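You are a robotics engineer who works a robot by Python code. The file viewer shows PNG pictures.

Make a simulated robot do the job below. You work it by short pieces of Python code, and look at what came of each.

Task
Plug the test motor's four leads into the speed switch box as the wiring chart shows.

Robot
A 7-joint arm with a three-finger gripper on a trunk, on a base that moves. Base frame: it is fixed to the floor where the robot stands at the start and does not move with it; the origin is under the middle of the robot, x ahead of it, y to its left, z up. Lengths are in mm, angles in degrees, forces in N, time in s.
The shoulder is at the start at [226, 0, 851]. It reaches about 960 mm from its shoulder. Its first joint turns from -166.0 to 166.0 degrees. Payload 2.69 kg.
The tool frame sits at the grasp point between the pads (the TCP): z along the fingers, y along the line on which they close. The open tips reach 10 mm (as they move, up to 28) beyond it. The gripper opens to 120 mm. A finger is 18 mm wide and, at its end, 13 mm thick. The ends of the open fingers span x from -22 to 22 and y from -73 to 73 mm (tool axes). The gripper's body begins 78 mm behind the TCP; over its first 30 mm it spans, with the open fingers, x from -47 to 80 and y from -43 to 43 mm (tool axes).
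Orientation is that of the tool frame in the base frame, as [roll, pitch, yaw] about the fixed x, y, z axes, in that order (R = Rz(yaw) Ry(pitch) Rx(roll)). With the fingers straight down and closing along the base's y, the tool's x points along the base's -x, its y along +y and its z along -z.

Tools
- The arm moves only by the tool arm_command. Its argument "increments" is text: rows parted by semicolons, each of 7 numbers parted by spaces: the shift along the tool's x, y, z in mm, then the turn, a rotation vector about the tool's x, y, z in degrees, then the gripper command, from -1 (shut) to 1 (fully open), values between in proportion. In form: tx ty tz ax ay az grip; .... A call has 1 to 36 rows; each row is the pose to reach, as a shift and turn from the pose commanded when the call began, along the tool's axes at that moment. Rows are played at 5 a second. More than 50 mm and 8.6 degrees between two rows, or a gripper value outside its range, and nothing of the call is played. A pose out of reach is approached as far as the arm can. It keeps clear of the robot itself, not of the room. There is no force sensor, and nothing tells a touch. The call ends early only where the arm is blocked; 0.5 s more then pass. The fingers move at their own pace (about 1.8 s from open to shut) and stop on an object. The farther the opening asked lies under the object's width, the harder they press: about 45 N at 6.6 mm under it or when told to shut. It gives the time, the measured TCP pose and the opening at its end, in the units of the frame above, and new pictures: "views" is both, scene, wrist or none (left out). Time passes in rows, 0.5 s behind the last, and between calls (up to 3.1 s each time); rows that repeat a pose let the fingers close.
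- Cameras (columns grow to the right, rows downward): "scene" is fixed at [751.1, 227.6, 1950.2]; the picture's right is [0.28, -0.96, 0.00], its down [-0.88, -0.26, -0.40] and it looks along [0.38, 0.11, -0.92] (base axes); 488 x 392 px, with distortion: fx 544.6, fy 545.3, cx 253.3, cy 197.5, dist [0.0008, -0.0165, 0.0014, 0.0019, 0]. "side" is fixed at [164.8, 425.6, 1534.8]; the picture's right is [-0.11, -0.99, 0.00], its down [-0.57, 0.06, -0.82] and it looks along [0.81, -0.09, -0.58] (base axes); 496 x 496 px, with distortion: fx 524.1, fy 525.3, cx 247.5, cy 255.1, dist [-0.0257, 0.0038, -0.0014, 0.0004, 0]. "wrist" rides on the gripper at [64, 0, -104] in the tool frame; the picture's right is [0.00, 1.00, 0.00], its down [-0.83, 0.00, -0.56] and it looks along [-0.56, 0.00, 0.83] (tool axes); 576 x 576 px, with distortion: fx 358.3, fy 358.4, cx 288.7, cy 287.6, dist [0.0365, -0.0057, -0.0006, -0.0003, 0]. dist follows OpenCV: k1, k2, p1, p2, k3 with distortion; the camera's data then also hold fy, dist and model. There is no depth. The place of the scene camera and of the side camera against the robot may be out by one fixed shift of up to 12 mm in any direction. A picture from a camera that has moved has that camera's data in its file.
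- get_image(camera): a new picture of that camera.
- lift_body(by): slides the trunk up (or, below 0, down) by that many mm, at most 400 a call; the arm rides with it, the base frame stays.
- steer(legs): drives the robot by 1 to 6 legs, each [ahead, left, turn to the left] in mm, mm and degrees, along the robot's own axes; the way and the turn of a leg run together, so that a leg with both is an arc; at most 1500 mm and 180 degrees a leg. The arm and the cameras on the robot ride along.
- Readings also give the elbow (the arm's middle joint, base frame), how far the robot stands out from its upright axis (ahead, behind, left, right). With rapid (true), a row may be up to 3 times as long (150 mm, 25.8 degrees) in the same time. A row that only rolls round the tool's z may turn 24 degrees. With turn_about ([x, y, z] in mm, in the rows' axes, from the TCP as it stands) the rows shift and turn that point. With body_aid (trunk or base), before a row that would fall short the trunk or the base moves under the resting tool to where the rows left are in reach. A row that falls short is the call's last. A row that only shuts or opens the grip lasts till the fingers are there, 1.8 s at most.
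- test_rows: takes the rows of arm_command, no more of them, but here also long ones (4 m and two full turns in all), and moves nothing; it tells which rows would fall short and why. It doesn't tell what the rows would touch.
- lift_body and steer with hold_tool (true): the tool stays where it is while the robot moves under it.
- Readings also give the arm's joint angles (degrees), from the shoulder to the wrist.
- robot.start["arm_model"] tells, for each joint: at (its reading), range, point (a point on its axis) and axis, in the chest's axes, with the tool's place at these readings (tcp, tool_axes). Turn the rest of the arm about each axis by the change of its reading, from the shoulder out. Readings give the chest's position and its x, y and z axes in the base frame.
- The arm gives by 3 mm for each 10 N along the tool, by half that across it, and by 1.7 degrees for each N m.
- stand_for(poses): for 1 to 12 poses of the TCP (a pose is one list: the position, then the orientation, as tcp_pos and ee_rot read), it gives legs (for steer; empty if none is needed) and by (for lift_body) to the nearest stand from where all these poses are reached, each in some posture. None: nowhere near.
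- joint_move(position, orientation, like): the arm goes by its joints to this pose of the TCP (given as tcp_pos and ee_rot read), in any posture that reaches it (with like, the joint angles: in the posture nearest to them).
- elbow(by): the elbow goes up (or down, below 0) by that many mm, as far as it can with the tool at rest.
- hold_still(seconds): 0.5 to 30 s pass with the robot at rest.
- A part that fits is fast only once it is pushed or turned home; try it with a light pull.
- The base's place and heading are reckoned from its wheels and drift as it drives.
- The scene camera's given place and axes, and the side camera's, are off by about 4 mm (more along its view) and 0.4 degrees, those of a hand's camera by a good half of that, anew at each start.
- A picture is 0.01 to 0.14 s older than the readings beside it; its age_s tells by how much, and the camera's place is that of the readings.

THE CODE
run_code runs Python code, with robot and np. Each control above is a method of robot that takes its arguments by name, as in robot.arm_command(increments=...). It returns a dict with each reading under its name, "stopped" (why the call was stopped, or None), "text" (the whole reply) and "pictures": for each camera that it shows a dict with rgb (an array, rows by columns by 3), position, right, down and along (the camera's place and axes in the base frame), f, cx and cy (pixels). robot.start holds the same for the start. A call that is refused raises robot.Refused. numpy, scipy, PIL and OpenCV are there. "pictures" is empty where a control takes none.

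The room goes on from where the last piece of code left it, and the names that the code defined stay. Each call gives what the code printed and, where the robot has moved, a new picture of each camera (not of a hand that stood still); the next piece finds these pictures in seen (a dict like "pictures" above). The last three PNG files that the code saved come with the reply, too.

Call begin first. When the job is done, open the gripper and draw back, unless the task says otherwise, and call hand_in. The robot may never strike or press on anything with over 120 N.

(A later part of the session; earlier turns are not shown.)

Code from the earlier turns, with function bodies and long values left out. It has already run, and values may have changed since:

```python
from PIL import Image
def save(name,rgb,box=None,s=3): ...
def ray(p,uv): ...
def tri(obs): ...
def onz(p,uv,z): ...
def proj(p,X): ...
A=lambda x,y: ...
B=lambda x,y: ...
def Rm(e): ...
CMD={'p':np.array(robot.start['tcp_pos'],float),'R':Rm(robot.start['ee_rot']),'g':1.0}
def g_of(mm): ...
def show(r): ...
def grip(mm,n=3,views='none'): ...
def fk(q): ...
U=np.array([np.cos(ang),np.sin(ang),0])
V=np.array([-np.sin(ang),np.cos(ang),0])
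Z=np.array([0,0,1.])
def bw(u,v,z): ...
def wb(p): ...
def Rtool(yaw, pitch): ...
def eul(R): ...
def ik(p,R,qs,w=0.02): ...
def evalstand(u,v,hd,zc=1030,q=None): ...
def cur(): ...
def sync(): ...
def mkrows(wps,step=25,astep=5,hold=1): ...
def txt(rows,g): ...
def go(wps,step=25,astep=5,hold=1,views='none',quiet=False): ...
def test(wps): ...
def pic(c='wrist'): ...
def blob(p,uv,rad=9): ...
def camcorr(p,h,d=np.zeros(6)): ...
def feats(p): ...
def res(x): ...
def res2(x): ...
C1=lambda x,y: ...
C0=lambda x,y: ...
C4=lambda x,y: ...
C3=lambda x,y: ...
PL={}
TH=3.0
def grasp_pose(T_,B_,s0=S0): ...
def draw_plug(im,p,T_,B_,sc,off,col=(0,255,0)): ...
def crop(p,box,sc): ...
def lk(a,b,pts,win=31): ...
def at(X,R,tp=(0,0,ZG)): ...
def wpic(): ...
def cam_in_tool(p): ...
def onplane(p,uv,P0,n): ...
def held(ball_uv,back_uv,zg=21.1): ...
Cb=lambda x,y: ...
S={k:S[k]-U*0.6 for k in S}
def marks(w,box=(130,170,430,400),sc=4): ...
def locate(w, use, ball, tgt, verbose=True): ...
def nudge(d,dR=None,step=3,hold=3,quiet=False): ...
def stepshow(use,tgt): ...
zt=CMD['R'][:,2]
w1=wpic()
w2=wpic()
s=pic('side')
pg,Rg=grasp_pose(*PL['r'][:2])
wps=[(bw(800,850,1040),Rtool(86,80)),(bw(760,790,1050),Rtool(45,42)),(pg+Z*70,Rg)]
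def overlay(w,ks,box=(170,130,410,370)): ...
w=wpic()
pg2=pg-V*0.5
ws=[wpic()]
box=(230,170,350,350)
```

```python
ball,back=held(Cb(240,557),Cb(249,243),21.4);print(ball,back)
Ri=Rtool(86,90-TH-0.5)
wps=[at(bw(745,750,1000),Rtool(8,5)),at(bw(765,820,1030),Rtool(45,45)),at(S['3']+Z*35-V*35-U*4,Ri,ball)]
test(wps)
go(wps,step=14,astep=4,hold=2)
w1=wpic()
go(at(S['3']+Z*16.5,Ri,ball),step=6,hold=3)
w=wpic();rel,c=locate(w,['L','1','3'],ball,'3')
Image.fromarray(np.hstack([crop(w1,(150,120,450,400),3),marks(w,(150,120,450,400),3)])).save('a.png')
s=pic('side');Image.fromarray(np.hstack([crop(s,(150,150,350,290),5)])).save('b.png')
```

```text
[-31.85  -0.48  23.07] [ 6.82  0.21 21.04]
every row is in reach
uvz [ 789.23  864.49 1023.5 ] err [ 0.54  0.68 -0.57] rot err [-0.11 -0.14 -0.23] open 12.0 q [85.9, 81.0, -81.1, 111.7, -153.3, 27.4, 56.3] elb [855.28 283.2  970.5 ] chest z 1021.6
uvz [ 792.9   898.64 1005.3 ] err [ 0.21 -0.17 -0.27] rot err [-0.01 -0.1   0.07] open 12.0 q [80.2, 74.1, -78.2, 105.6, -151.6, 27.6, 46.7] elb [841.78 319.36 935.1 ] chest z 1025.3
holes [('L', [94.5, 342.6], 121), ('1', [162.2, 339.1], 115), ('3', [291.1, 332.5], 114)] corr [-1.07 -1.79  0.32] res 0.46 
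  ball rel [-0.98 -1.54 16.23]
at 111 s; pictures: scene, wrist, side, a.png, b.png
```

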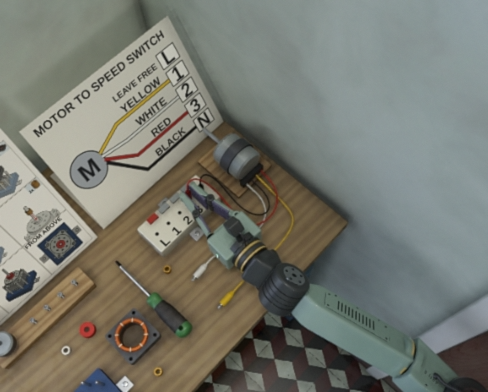

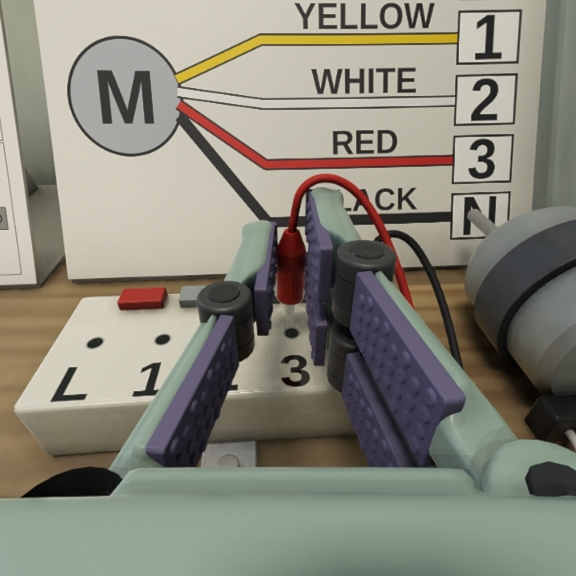

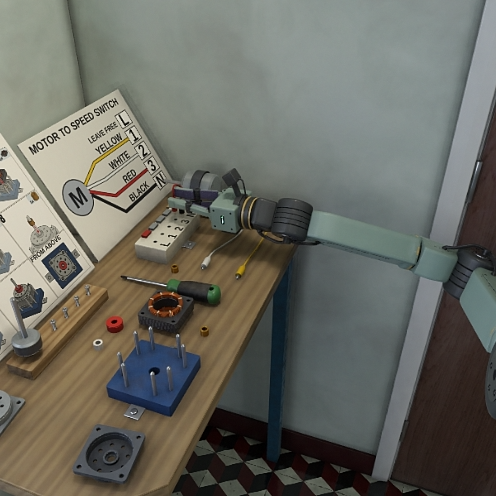

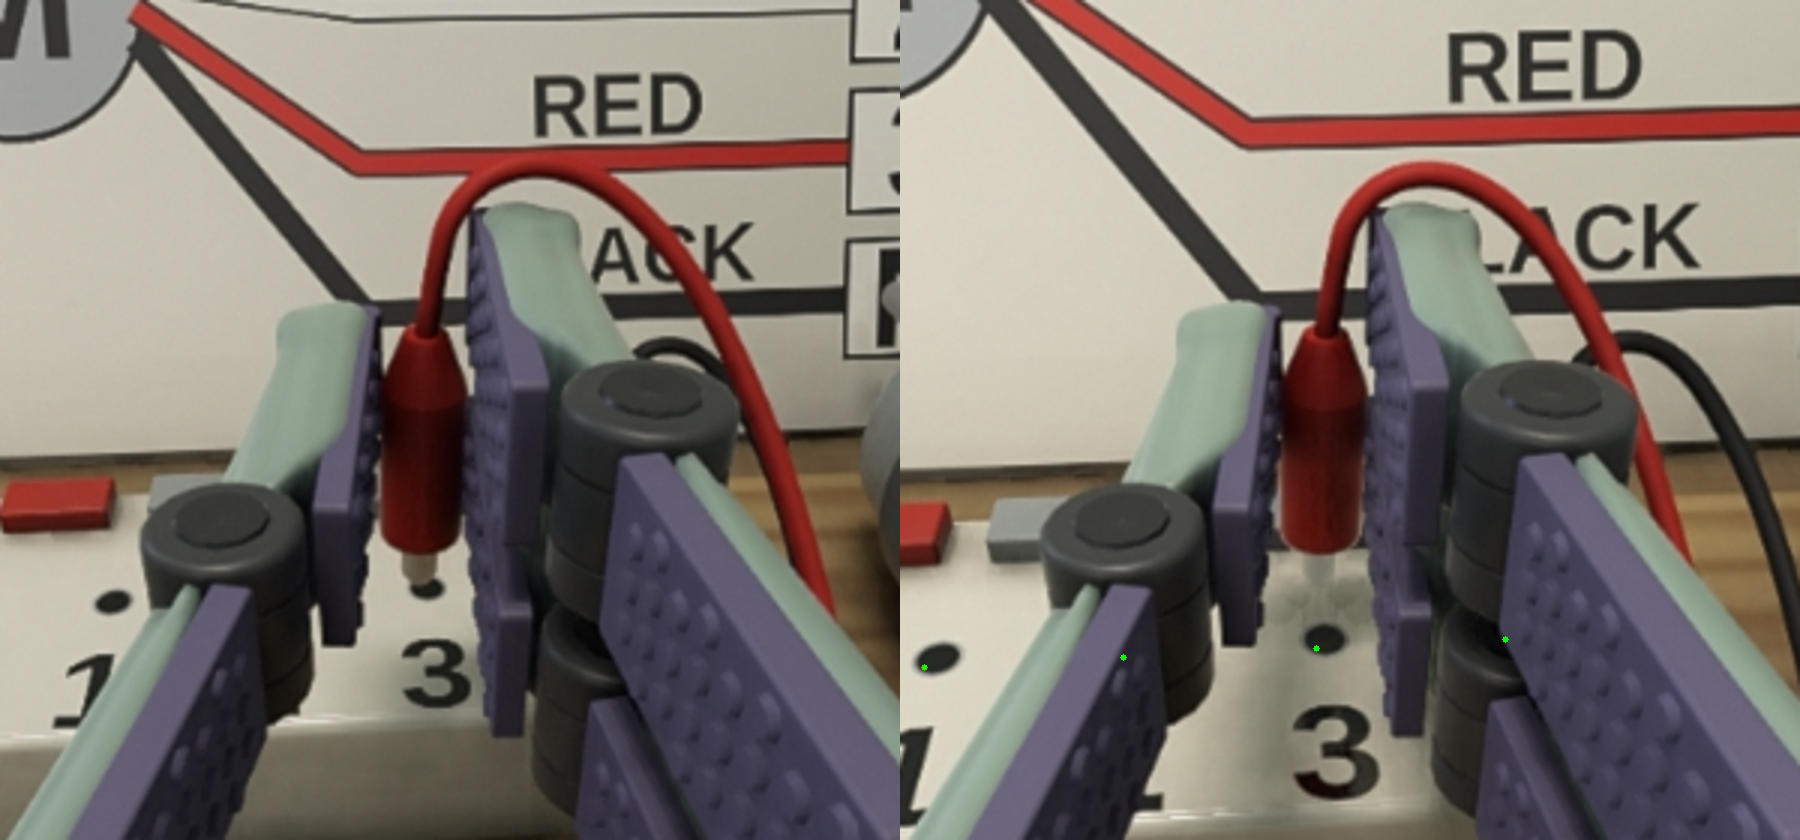

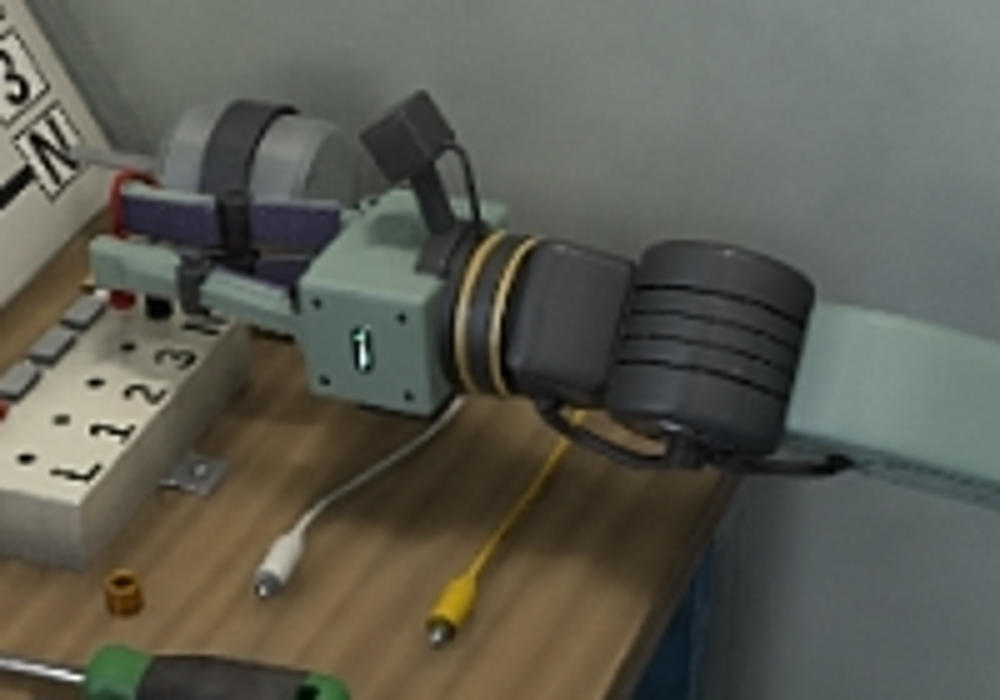

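```python
tiles=[]
nudge((-rel[0],-rel[1],8-rel[2]));rel=stepshow(['L','1','3'],'3')
nudge((-rel[0],-rel[1],4.2-rel[2]));rel=stepshow(['L','1'],'3')
nudge((-rel[0]*.7,-rel[1]*.7,-2));rel=stepshow(['L','1'],'3')
Image.fromarray(np.hstack(tiles)).save('a.png')
```

```text
uvz [793.67 900.47 996.8 ] err [-0.    0.12 -0.54] rot err [-0.01 -0.1  -0.13] open 12.0 q [79.6, 71.0, -76.8, 105.0, -150.4, 28.0, 42.3] elb [837.55 322.74 915.  ] chest z 1025.6
holes [('L', [83.6, 333.2], 126), ('1', [154.2, 329.8], 122), ('3', [289.1, 322.7], 127)] corr [ 0.28  0.11 -0.15] res 0.9 
  ball rel [0.21 0.65 7.9 ]
uvz [792.77 898.91 993.5 ] err [-0.7  -0.79 -0.13] rot err [ 0.09 -0.11 -0.03] open 12.0 q [79.7, 70.4, -77.0, 105.2, -150.8, 28.0, 42.1] elb [835.98 322.3  910.3 ] chest z 1025.6
holes [('L', [83.3, 325.6], 128), ('1', [154.6, 322.4], 121)] corr [-0.18 -0.64 -0.19] res 0.2 
  ball rel [-0.4  -0.28  4.76]
uvz [793.3 898.5 991.2] err [-0.44 -1.39 -0.43] rot err [-0.11 -0.12 -0.13] open 12.0 q [79.8, 70.1, -77.1, 105.2, -150.9, 27.8, 41.9] elb [835.97 320.29 911.2 ] chest z 1025.6
holes [('L', [80.5, 321.8], 126), ('1', [152.4, 318.7], 120)] corr [-0.03 -0.16  0.17] res 0.15 
  ball rel [ 0.23 -0.63  2.8 ]
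at 114 s; pictures: scene, wrist, side, a.png
```

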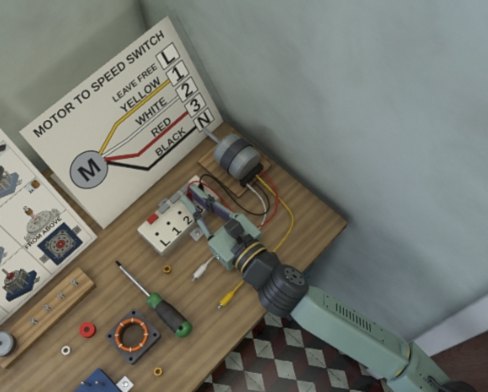

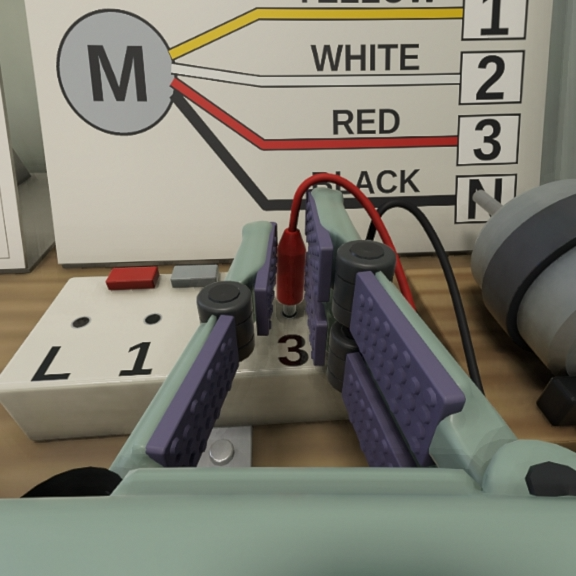

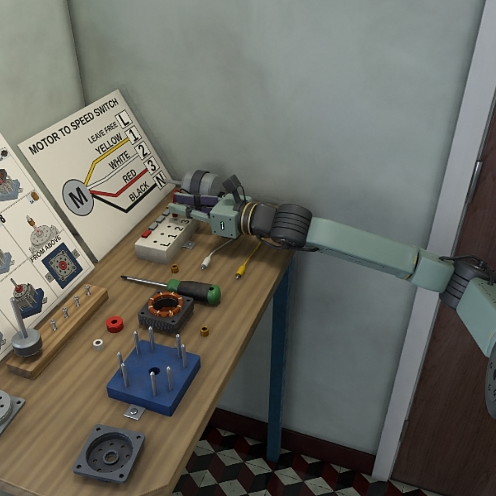

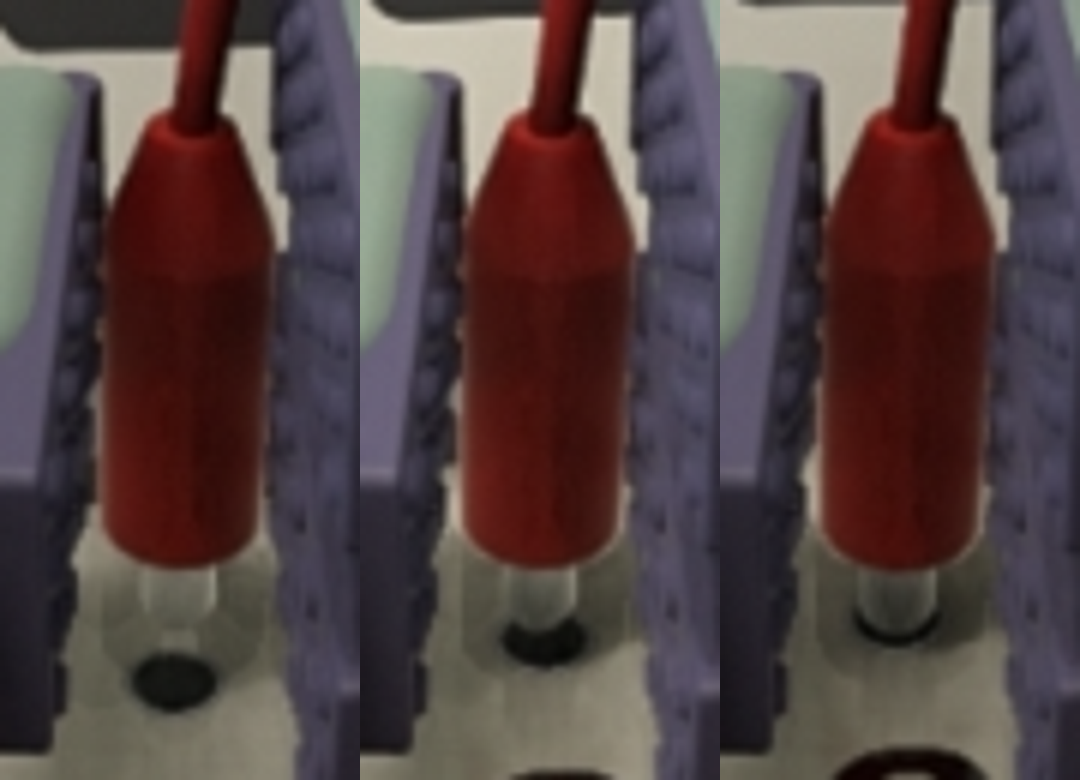

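```python
tiles=[]
nudge((-0.1,0.3,-2.5));rel=stepshow(['L','1'],'3')
for i in range(4):
    nudge((0,0,-2.5));rel=stepshow(['L','1'],'3')
    if cur()[0][2]-CMD['p'][2]>7.5: break
Image.fromarray(np.hstack(tiles)).save('a.png')
```

```text
uvz [793.76 899.84 989.7 ] err [ 0.11 -0.35  0.57] rot err [ 0.19 -0.13  0.07] open 12.0 q [79.7, 69.6, -77.1, 105.1, -151.3, 27.6, 41.8] elb [834.11 322.71 907.5 ] chest z 1025.7
holes [('L', [78.8, 319.1], 125), ('1', [151.3, 315.9], 121)] corr [ 0.38 -0.9  -0.3 ] res 0.48 
  ball rel [ 0.13 -0.2   0.87]
uvz [794.16 899.03 988.7 ] err [ 0.51 -1.16  2.07] rot err [ 0.29 -0.14  0.07] open 12.0 q [79.7, 69.4, -77.1, 105.0, -151.5, 27.4, 41.7] elb [832.76 321.6  907.8 ] chest z 1025.7
holes [('L', [77.9, 317.7], 125), ('1', [150.7, 314.6], 122)] corr [ 0.36 -0.07  0.1 ] res 0.21 
  ball rel [ 0.27 -0.17  0.26]
uvz [793.8  899.08 988.8 ] err [ 0.15 -1.11  4.67] rot err [ 0.59 -0.17 -0.03] open 12.0 q [79.8, 68.9, -77.1, 105.0, -151.8, 27.0, 41.5] elb [834.93 318.33 903.8 ] chest z 1025.7
holes [('L', [77.3, 315.8], 123), ('1', [150.3, 312.7], 120)] corr [ 0.36 -0.93  0.04] res 0.64 
  ball rel [ 0.07  0.14 -0.93]
uvz [793.98 900.29 986.5 ] err [0.34 0.1  4.87] rot err [ 0.69 -0.25 -0.03] open 12.0 q [79.6, 67.8, -76.4, 105.0, -151.5, 27.3, 40.0] elb [830.71 322.82 899.6 ] chest z 1025.6
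holes [('L', [76.5, 314.1], 123), ('1', [149.8, 311.1], 119)] corr [ 0.2  -0.17 -0.15] res 0.2 
  ball rel [ 0.31 -0.44 -1.56]
uvz [794.15 898.36 983.3 ] err [ 0.51 -1.83  4.17] rot err [ 0.79 -0.19 -0.03] open 12.0 q [79.7, 67.4, -76.6, 104.9, -151.7, 27.0, 39.8] elb [830.57 321.75 896.3 ] chest z 1025.5
holes [('L', [73.9, 307.2], 123), ('1', [148.2, 304.2], 119)] corr [-0.11  0.44  0.45] res 0.34 
  ball rel [ 0.28 -0.62 -5.09]
at 118 s; pictures: scene, wrist, side, a.png
```

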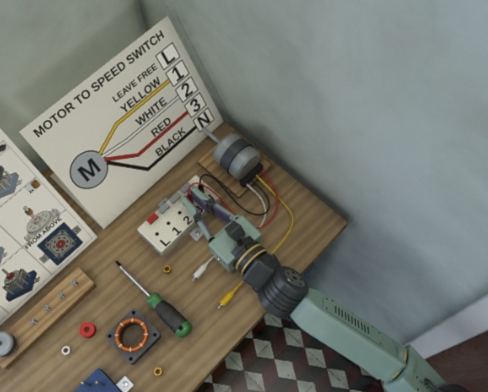

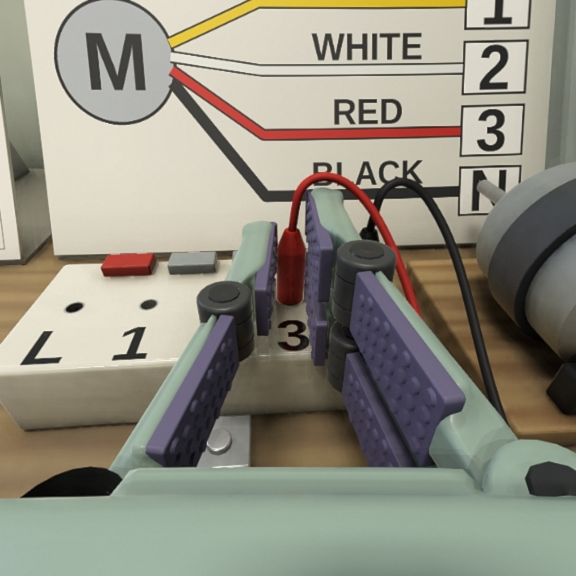

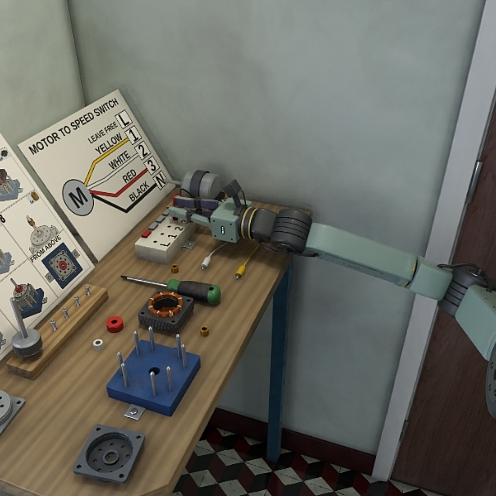

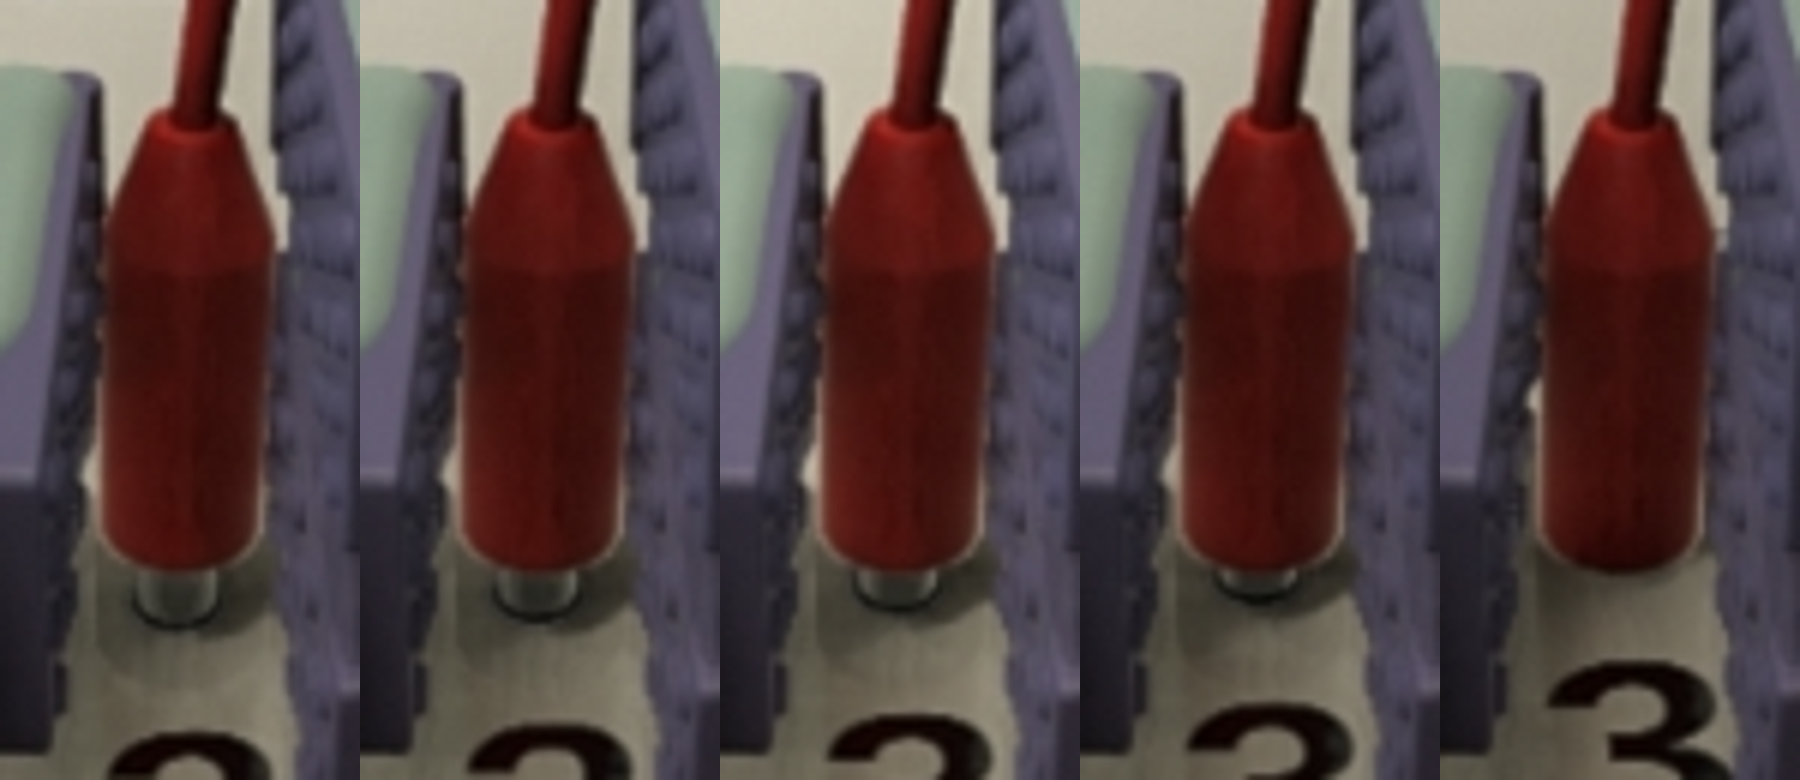

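```python
tiles=[]
for d in (-2.2,-2.0,9.5,-7.5,6.3):
    nudge((0,0,d));rel=stepshow(['L','1'],'3')
Image.fromarray(np.hstack(tiles)).save('a.png')
```

```text
uvz [792.95 898.99 982.5 ] err [-0.7  -1.19  5.57] rot err [ 1.19 -0.22  0.37] open 12.0 q [79.7, 67.1, -76.7, 104.8, -151.8, 26.6, 39.6] elb [829.58 321.93 895.4 ] chest z 1025.6
holes [('L', [73.6, 305.8], 122), ('1', [148.0, 303.1], 118)] corr [-0.17 -0.28 -0.81] res 0.24 
  ball rel [ 0.39 -0.83 -5.43]
uvz [792.9  898.86 982.4 ] err [-0.74 -1.33  7.47] rot err [ 1.29 -0.29  0.37] open 12.0 q [79.7, 66.8, -76.6, 104.8, -152.1, 26.4, 39.5] elb [826.49 321.19 895.7 ] chest z 1025.6
holes [('L', [73.6, 305.4], 122), ('1', [148.0, 302.8], 119)] corr [ 0.18 -0.54  0.06] res 0.37 
  ball rel [ 0.09 -0.24 -5.96]
uvz [793.   899.58 983.  ] err [-0.65 -0.61 -1.43] rot err [-0.   -0.06 -0.03] open 12.0 q [79.6, 68.0, -76.6, 105.0, -150.6, 27.9, 39.5] elb [830.74 320.72 899.9 ] chest z 1025.4
holes [('L', [73.6, 307.0], 126), ('1', [148.0, 303.9], 121)] corr [ 0.25 -0.57 -0.55] res 0.16 
  ball rel [ 0.18 -0.55 -5.63]
uvz [792.81 899.04 982.5 ] err [-0.83 -1.15  5.57] rot err [ 0.89 -0.33  0.07] open 12.0 q [79.6, 66.8, -76.3, 105.0, -151.8, 27.1, 39.1] elb [828.31 318.41 891.5 ] chest z 1025.6
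holes [('L', [73.3, 305.9], 124), ('1', [147.9, 303.1], 118)] corr [-0.19 -0.6  -0.77] res 0.09 
  ball rel [ 0.28 -0.66 -5.62]
uvz [792.91 899.53 982.9 ] err [-0.74 -0.66 -0.33] rot err [ 0.09 -0.13 -0.13] open 12.0 q [79.6, 67.6, -76.3, 105.0, -150.7, 27.9, 39.1] elb [828.6  321.89 896.6 ] chest z 1025.4
holes [('L', [73.4, 306.8], 127), ('1', [148.0, 303.7], 122)] corr [-0.3   0.19 -0.24] res 0.3 
  ball rel [ 0.31 -0.77 -5.54]
at 124 s; pictures: scene, wrist, side, a.png
```

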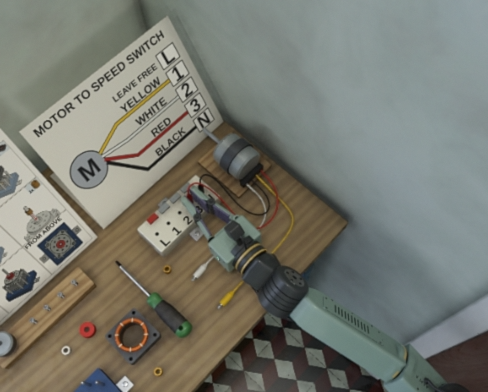

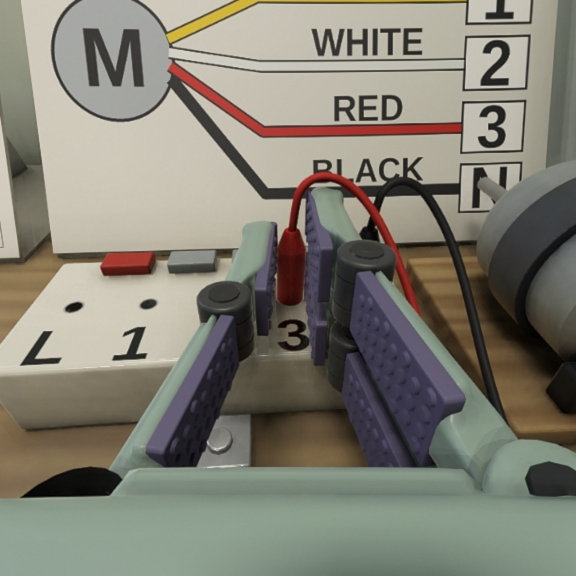

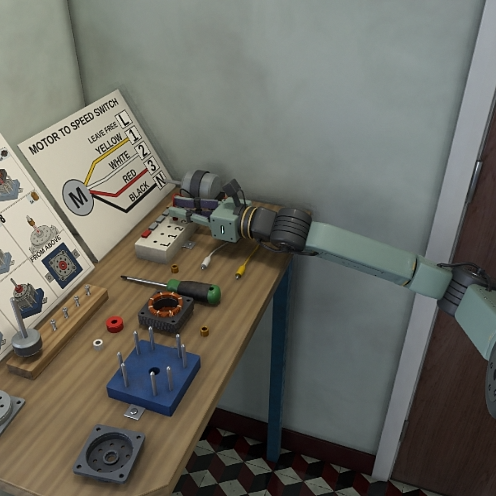

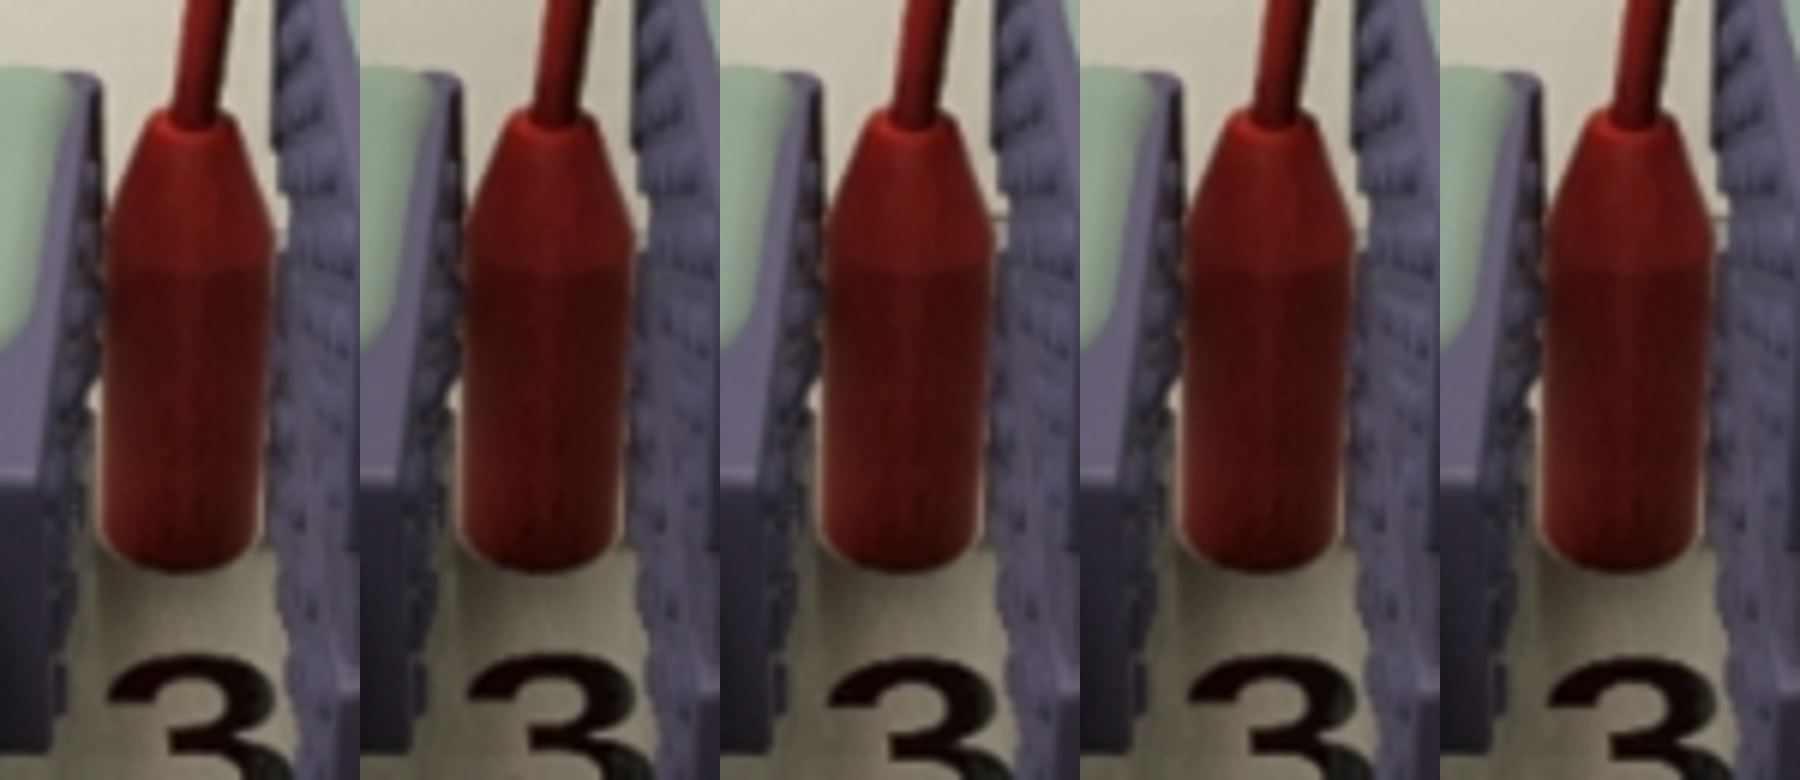

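```python
def release():
    grip(16.5,5)
    zt=CMD['R'][:,2]
    go((CMD['p']-zt*16+Z*1,CMD['R']),step=4,hold=1)
    go((CMD['p']-zt*30+Z*6-U*4,CMD['R']),step=6,hold=2)
release()
w2=wpic()
Image.fromarray(crop(w2,(150,130,450,360),4)).save('a.png')
CMD['g']=g_of(60)
grip(16.5,1)
go([(bw(765,840,1040),Rtool(86,80)),(bw(765,830,1055),Rtool(55,45))],step=15,hold=2)
grip(100,5)
w=wpic();save('b.png',w['rgb'],None,2)
```

```text
{'stopped': None, 'clock': 125.7, 'tcp_pos': [1110.8, 456.7, 983.2], 'ee_rot': [178.1, -86.6, 61.6], 'opening': 16.9, 'joint angles': [79.5, 67.7, -76.3, 104.9, -150.6, 27.8, 39.1], 'elbow': [888.9, -77.1, 897.5]}
uvz [792.38 883.88 986.3 ] err [-0.15 -0.38  1.09] rot err [ 0.09 -0.11 -0.03] open 16.9 q [81.9, 68.2, -76.9, 107.9, -150.3, 28.6, 39.9] elb [835.46 308.44 893.8 ] chest z 1023.0
uvz [787.26 854.26 992.6 ] err [ 0.82 -0.13 -0.44] rot err [ 0.09 -0.11  0.17] open 16.9 q [86.3, 67.3, -77.0, 113.7, -149.1, 30.8, 39.2] elb [833.3  280.72 893.9 ] chest z 1023.2
{'stopped': None, 'clock': 129.4, 'tcp_pos': [1083.9, 418.0, 992.7], 'ee_rot': [178.3, -86.6, 61.6], 'opening': 16.9, 'joint angles': [86.3, 67.4, -77.0, 113.7, -149.1, 30.8, 39.2], 'elbow': [871.5, -117.0, 893.9]}
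uvz [ 764.37  831.26 1053.8 ] err [-0.63  1.26 -1.2 ] rot err [ 0.29 -0.11  0.03] open 16.9 q [68.0, 99.1, -69.3, 103.1, -117.3, 88.0, 62.5] elb [ 827.39  389.21 1104.3 ] chest z 1032.2
{'stopped': None, 'clock': 135.0, 'tcp_pos': [1053.4, 406.9, 1054.2], 'ee_rot': [179.9, -45.4, 28.6], 'opening': 100.0, 'joint angles': [68.0, 99.1, -69.3, 103.1, -117.3, 88.0, 62.5], 'elbow': [914.2, -17.1, 1104.3]}
at 135 s; pictures: scene, wrist, side, a.png, b.png
```

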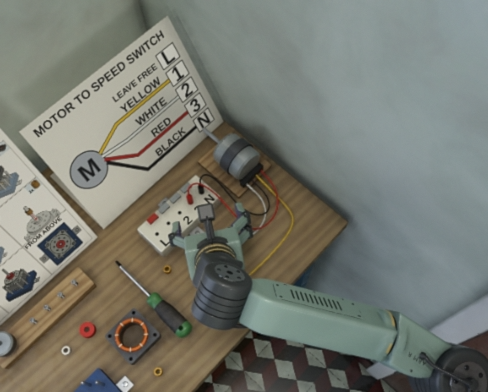

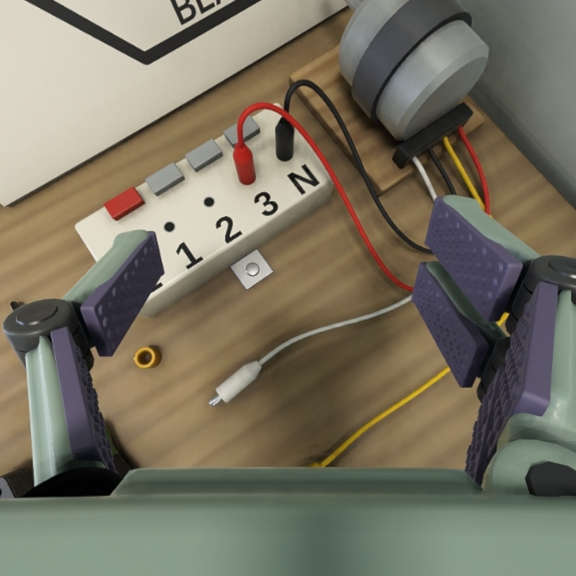

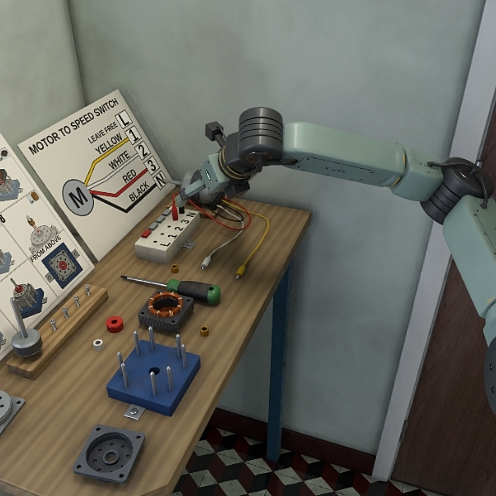

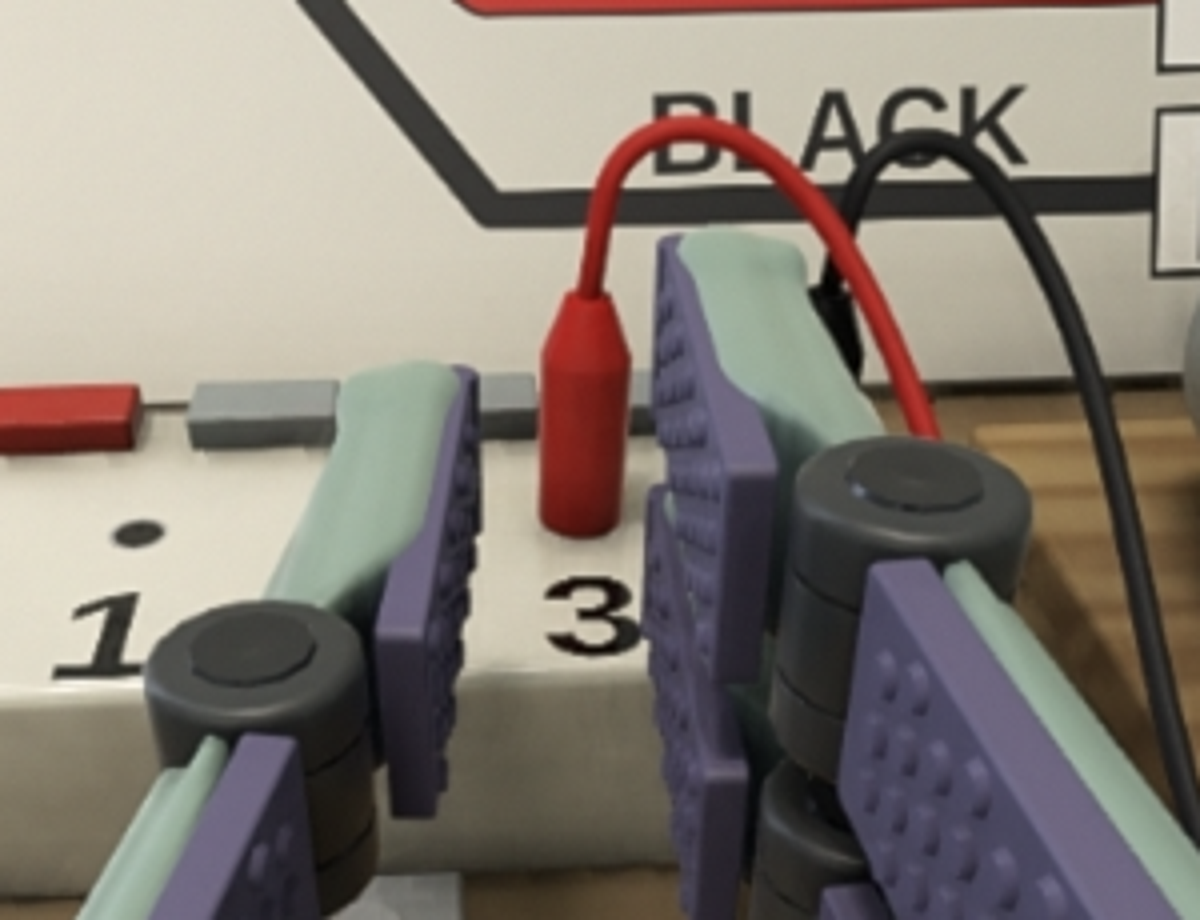

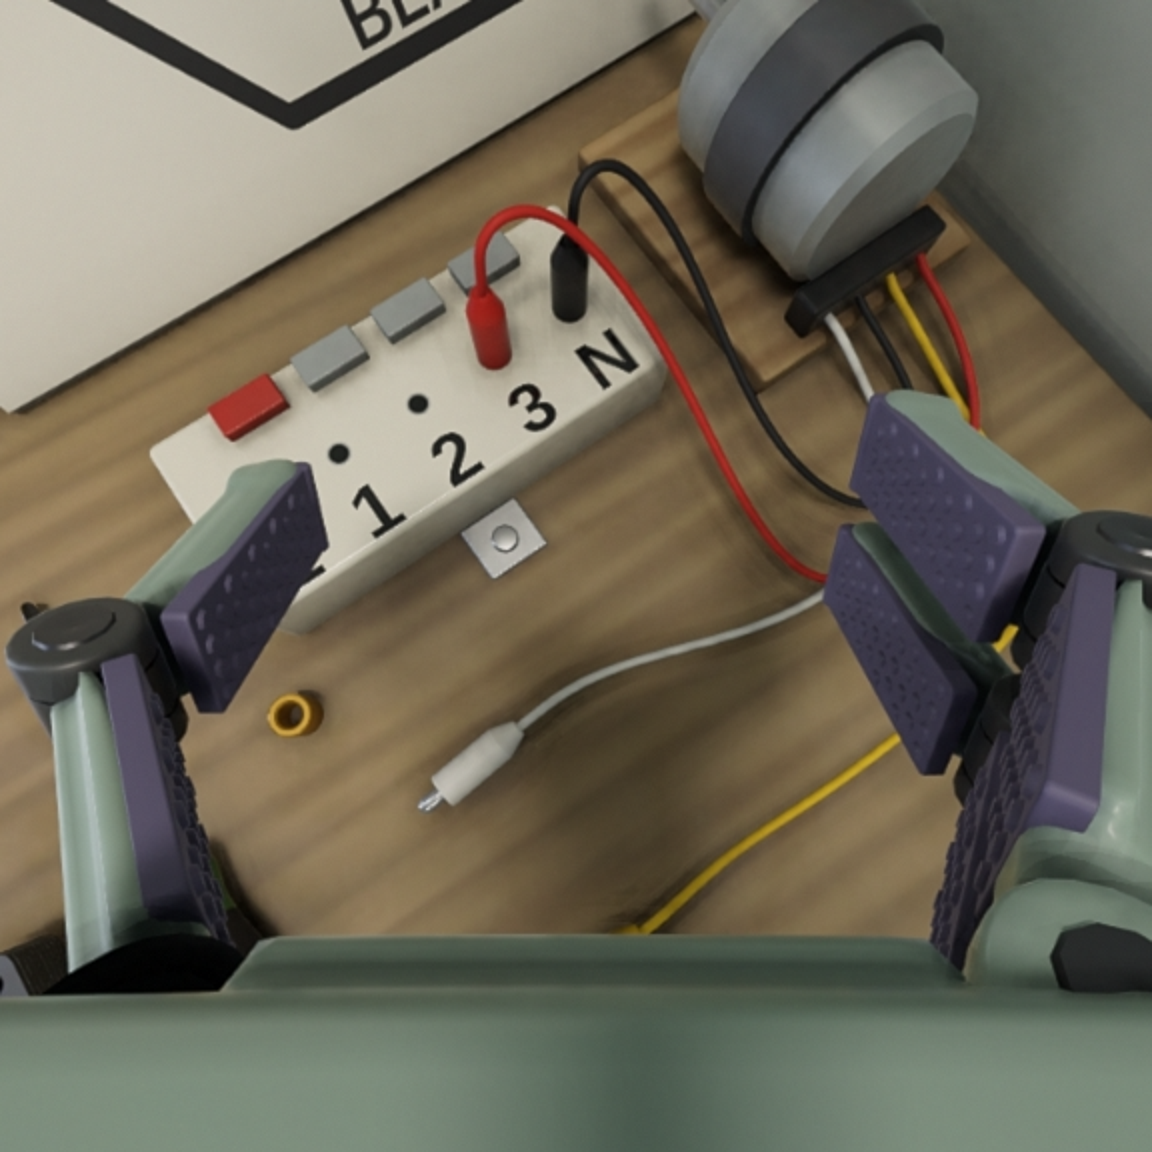

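```python
pg,Rg=grasp_pose(*PL['w'][:2]);print(wb(pg))
CMD['g']=g_of(22)
wps=[(pg+Z*80,Rg)]
test(wps)
go(wps,step=20,astep=4,hold=3)
go((pg+Z*25,Rg),step=10,hold=3)
w=wpic();Image.fromarray(overlay(w,'wy')).save('a.png')
```

```text
[724.13 816.5  948.97]
every row is in reach
uvz [ 725.21  816.61 1028.6 ] err [ 1.08  0.12 -0.37] rot err [ 0.11 -0.09  0.01] open 21.7 q [51.0, 106.8, -77.3, 63.5, -77.0, 108.0, 97.3] elb [ 765.44  473.39 1141.8 ] chest z 1031.2
uvz [724.67 815.9  971.9 ] err [ 0.54 -0.6  -2.07] rot err [ 0.11 -0.09  0.11] open 21.7 q [53.5, 102.5, -79.5, 69.7, -78.8, 103.4, 99.4] elb [ 780.49  468.43 1116.8 ] chest z 1031.2
at 141 s; pictures: scene, wrist, side, a.png
```

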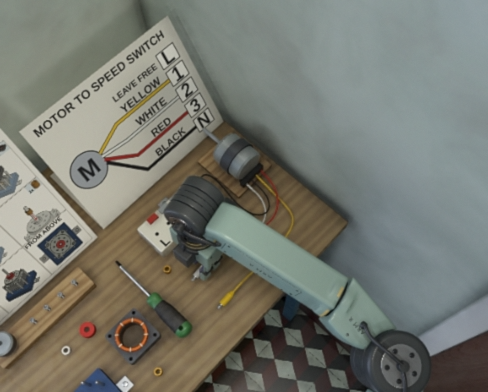

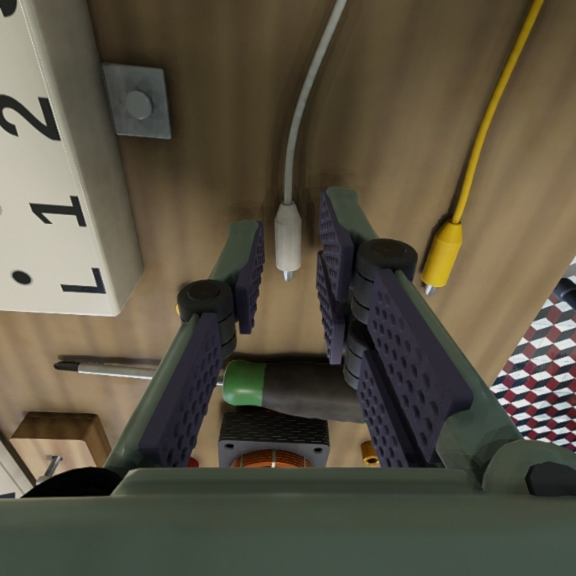

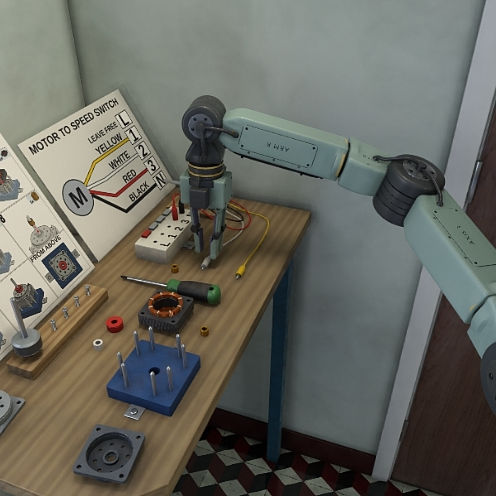

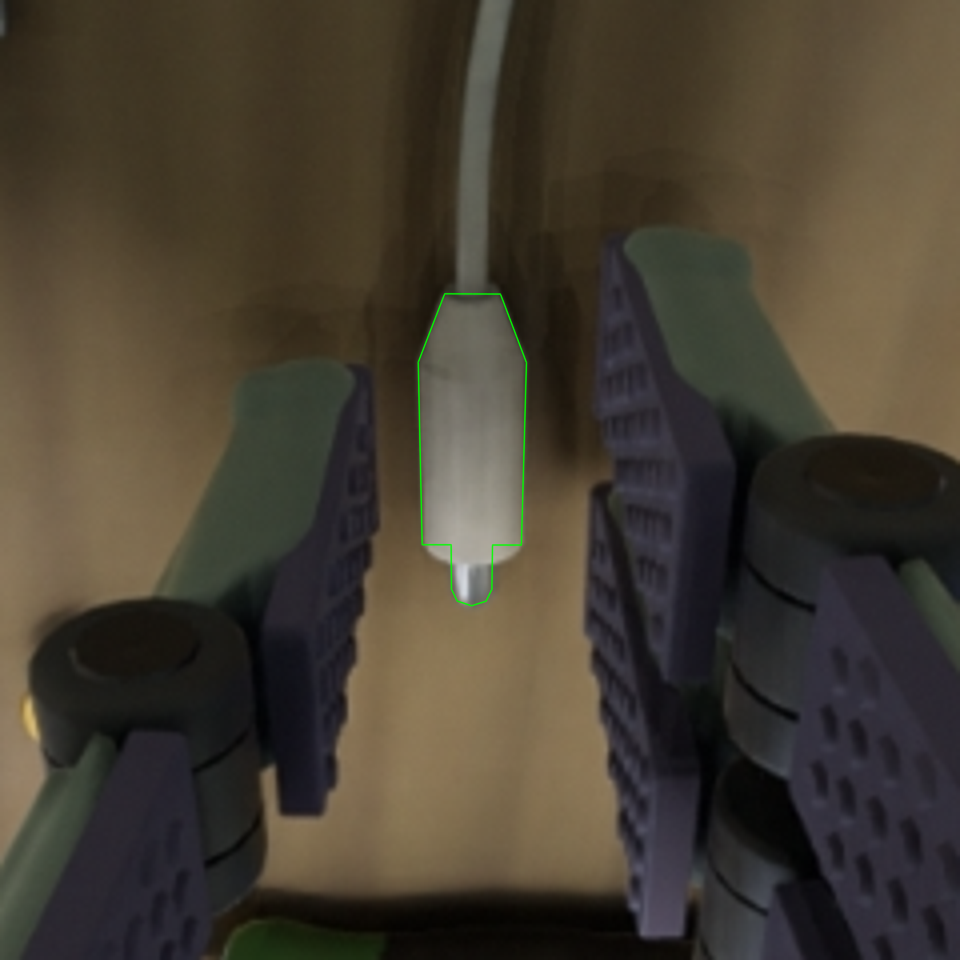

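```python
def pick(pg2,Rg):
    go((pg2+Z*6,Rg),step=5,hold=2)
    ws=[wpic()]
    go((pg2+Z*1.2,Rg),step=2,hold=3)
    ws.append(wpic())
    for mm in (15,11,6.5):
        grip(mm,4)
    ws.append(wpic())
    go((pg2+Z*25,Rg),step=6,hold=2)
    ws.append(wpic())
    Image.fromarray(np.hstack([crop(w,(230,170,350,350),4) for w in ws])).save('a.png')
pick(pg+V*0.8,Rg)
```

```text
uvz [724.94 816.71 954.7 ] err [ 0.82 -0.59 -0.27] rot err [ 0.11 -0.09  0.11] open 21.7 q [53.9, 101.1, -80.4, 71.0, -79.6, 101.8, 99.7] elb [ 781.33  466.95 1103.8 ] chest z 1031.2
uvz [726.15 817.64 950.  ] err [ 2.03  0.34 -0.17] rot err [ 0.11 -0.09  0.11] open 21.7 q [54.0, 100.7, -80.7, 71.1, -79.8, 101.5, 99.7] elb [ 783.43  466.09 1103.  ] chest z 1031.2
{'stopped': None, 'clock': 145.3, 'tcp_pos': [1013.0, 411.9, 950.0], 'ee_rot': [-179.9, 2.9, -22.1], 'opening': 14.9, 'joint angles': [54.0, 100.7, -80.7, 71.1, -79.8, 101.5, 99.7], 'elbow': [910.4, 70.2, 1104.8]}
{'stopped': None, 'clock': 146.3, 'tcp_pos': [1013.0, 411.9, 950.0], 'ee_rot': [-179.9, 2.9, -22.1], 'opening': 11.9, 'joint angles': [54.0, 100.7, -80.7, 71.1, -79.8, 101.5, 99.7], 'elbow': [910.4, 70.2, 1104.8]}
{'stopped': None, 'clock': 147.7, 'tcp_pos': [1013.0, 411.9, 950.0], 'ee_rot': [-179.9, 2.9, -22.1], 'opening': 11.9, 'joint angles': [54.0, 100.7, -80.7, 71.1, -79.8, 101.5, 99.7], 'elbow': [910.4, 70.2, 1104.8]}
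uvz [724.27 816.49 973.8 ] err [ 0.14 -0.81 -0.17] rot err [ 0.11 -0.09  0.11] open 11.9 q [53.2, 102.7, -79.7, 69.1, -78.6, 103.3, 99.1] elb [ 780.98  469.01 1116.4 ] chest z 1031.2
at 149 s; pictures: scene, wrist, side, a.png
```

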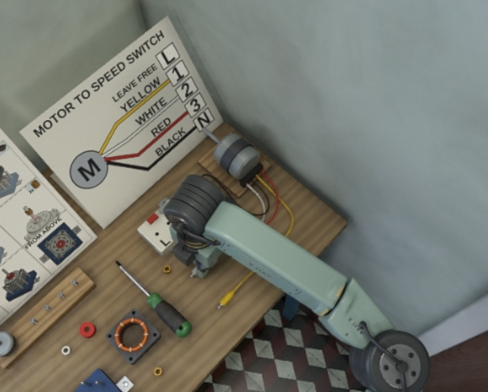

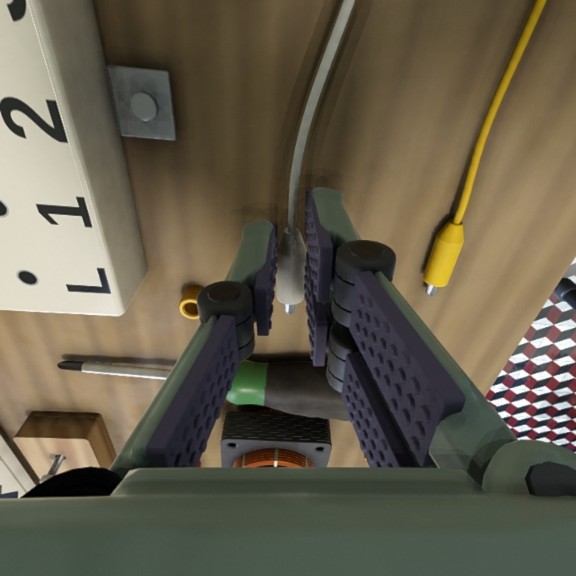

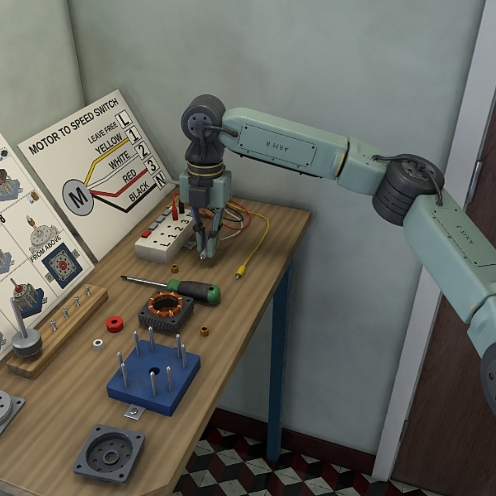

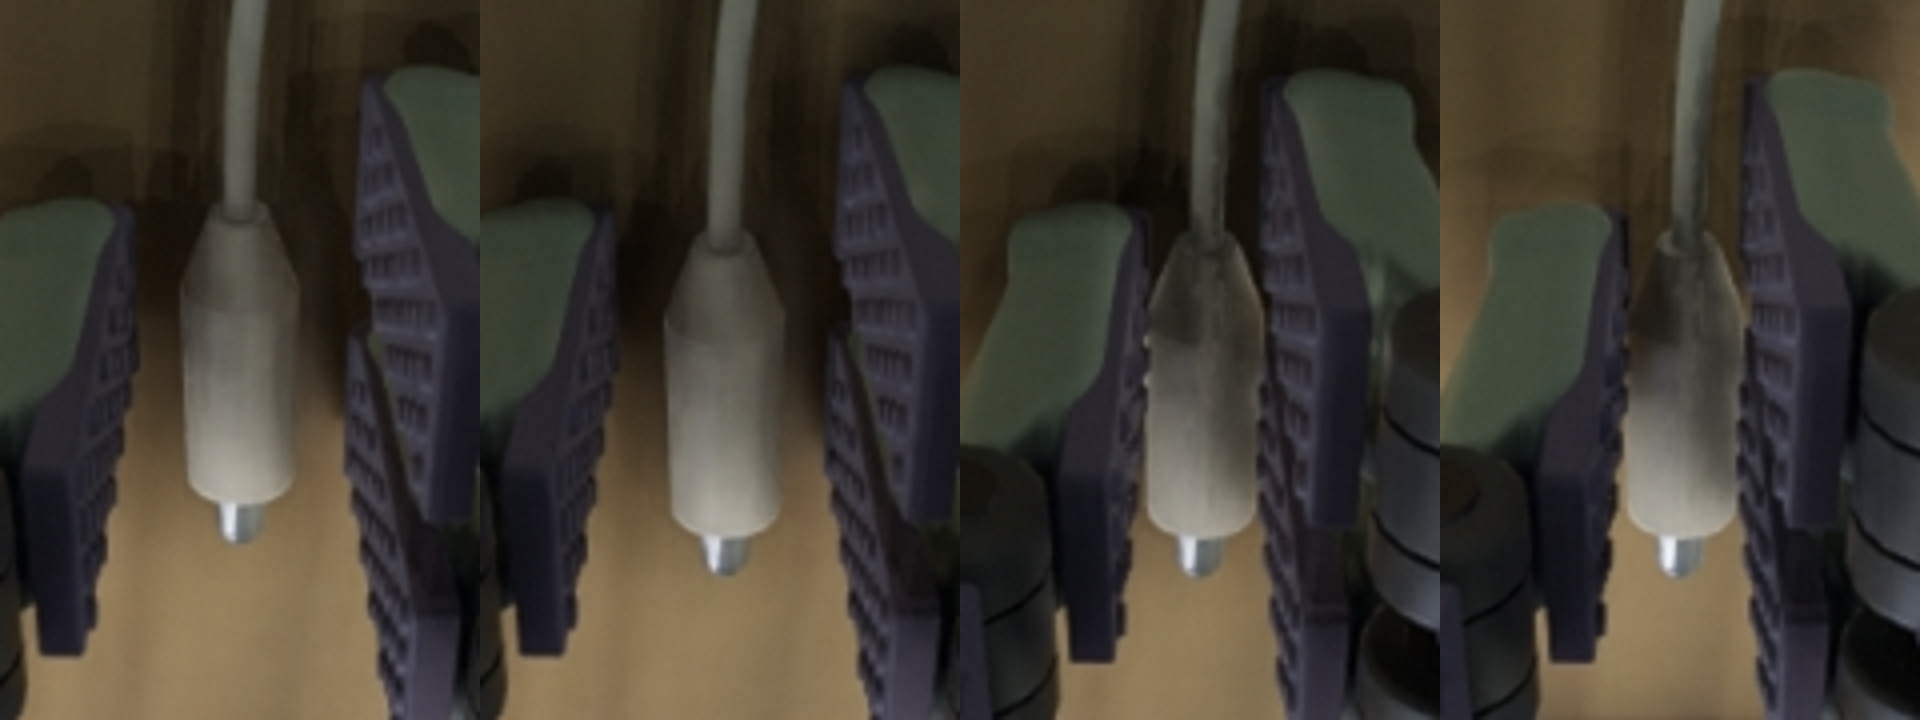

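```python
ball,back=held(Cb(240,555),Cb(248,240),21.8);print(ball,back)
wps=[at(bw(740,820,980),Rtool(10,5)),at(bw(755,850,1000),Rtool(45,45)),at(S['2']+Z*20-V*35-U*3,Ri,ball)]
test(wps)
go(wps[:2],step=10,astep=3.5,hold=2)
w1=wpic()
go(wps[2],step=10,astep=3.5,hold=2)
w2=wpic()
save('a.png',np.hstack([w1['rgb'],w2['rgb']]),None,1.5)
s=pic('scene');Image.fromarray(np.hstack([crop(s,(130,130,330,300),5)])).save('b.png')
```

```text
[-31.87  -0.48  23.47] [ 6.95  0.12 21.44]
every row is in reach
uvz [ 745.5   840.57 1015.1 ] err [ 1.25  1.32 -0.1 ] rot err [ 0.21 -0.21 -0.34] open 11.9 q [64.4, 107.9, -82.2, 103.3, -115.5, 85.3, 81.0] elb [ 805.39  407.12 1150.3 ] chest z 1034.4
uvz [ 760.61  863.74 1007.9 ] err [ 0.89  0.36 -1.22] rot err [0.4  0.04 0.06] open 11.9 q [85.3, 79.1, -84.5, 115.2, -163.8, 29.8, 64.6] elb [850.52 288.77 965.4 ] chest z 1030.9
at 157 s; pictures: scene, wrist, side, a.png, b.png
```

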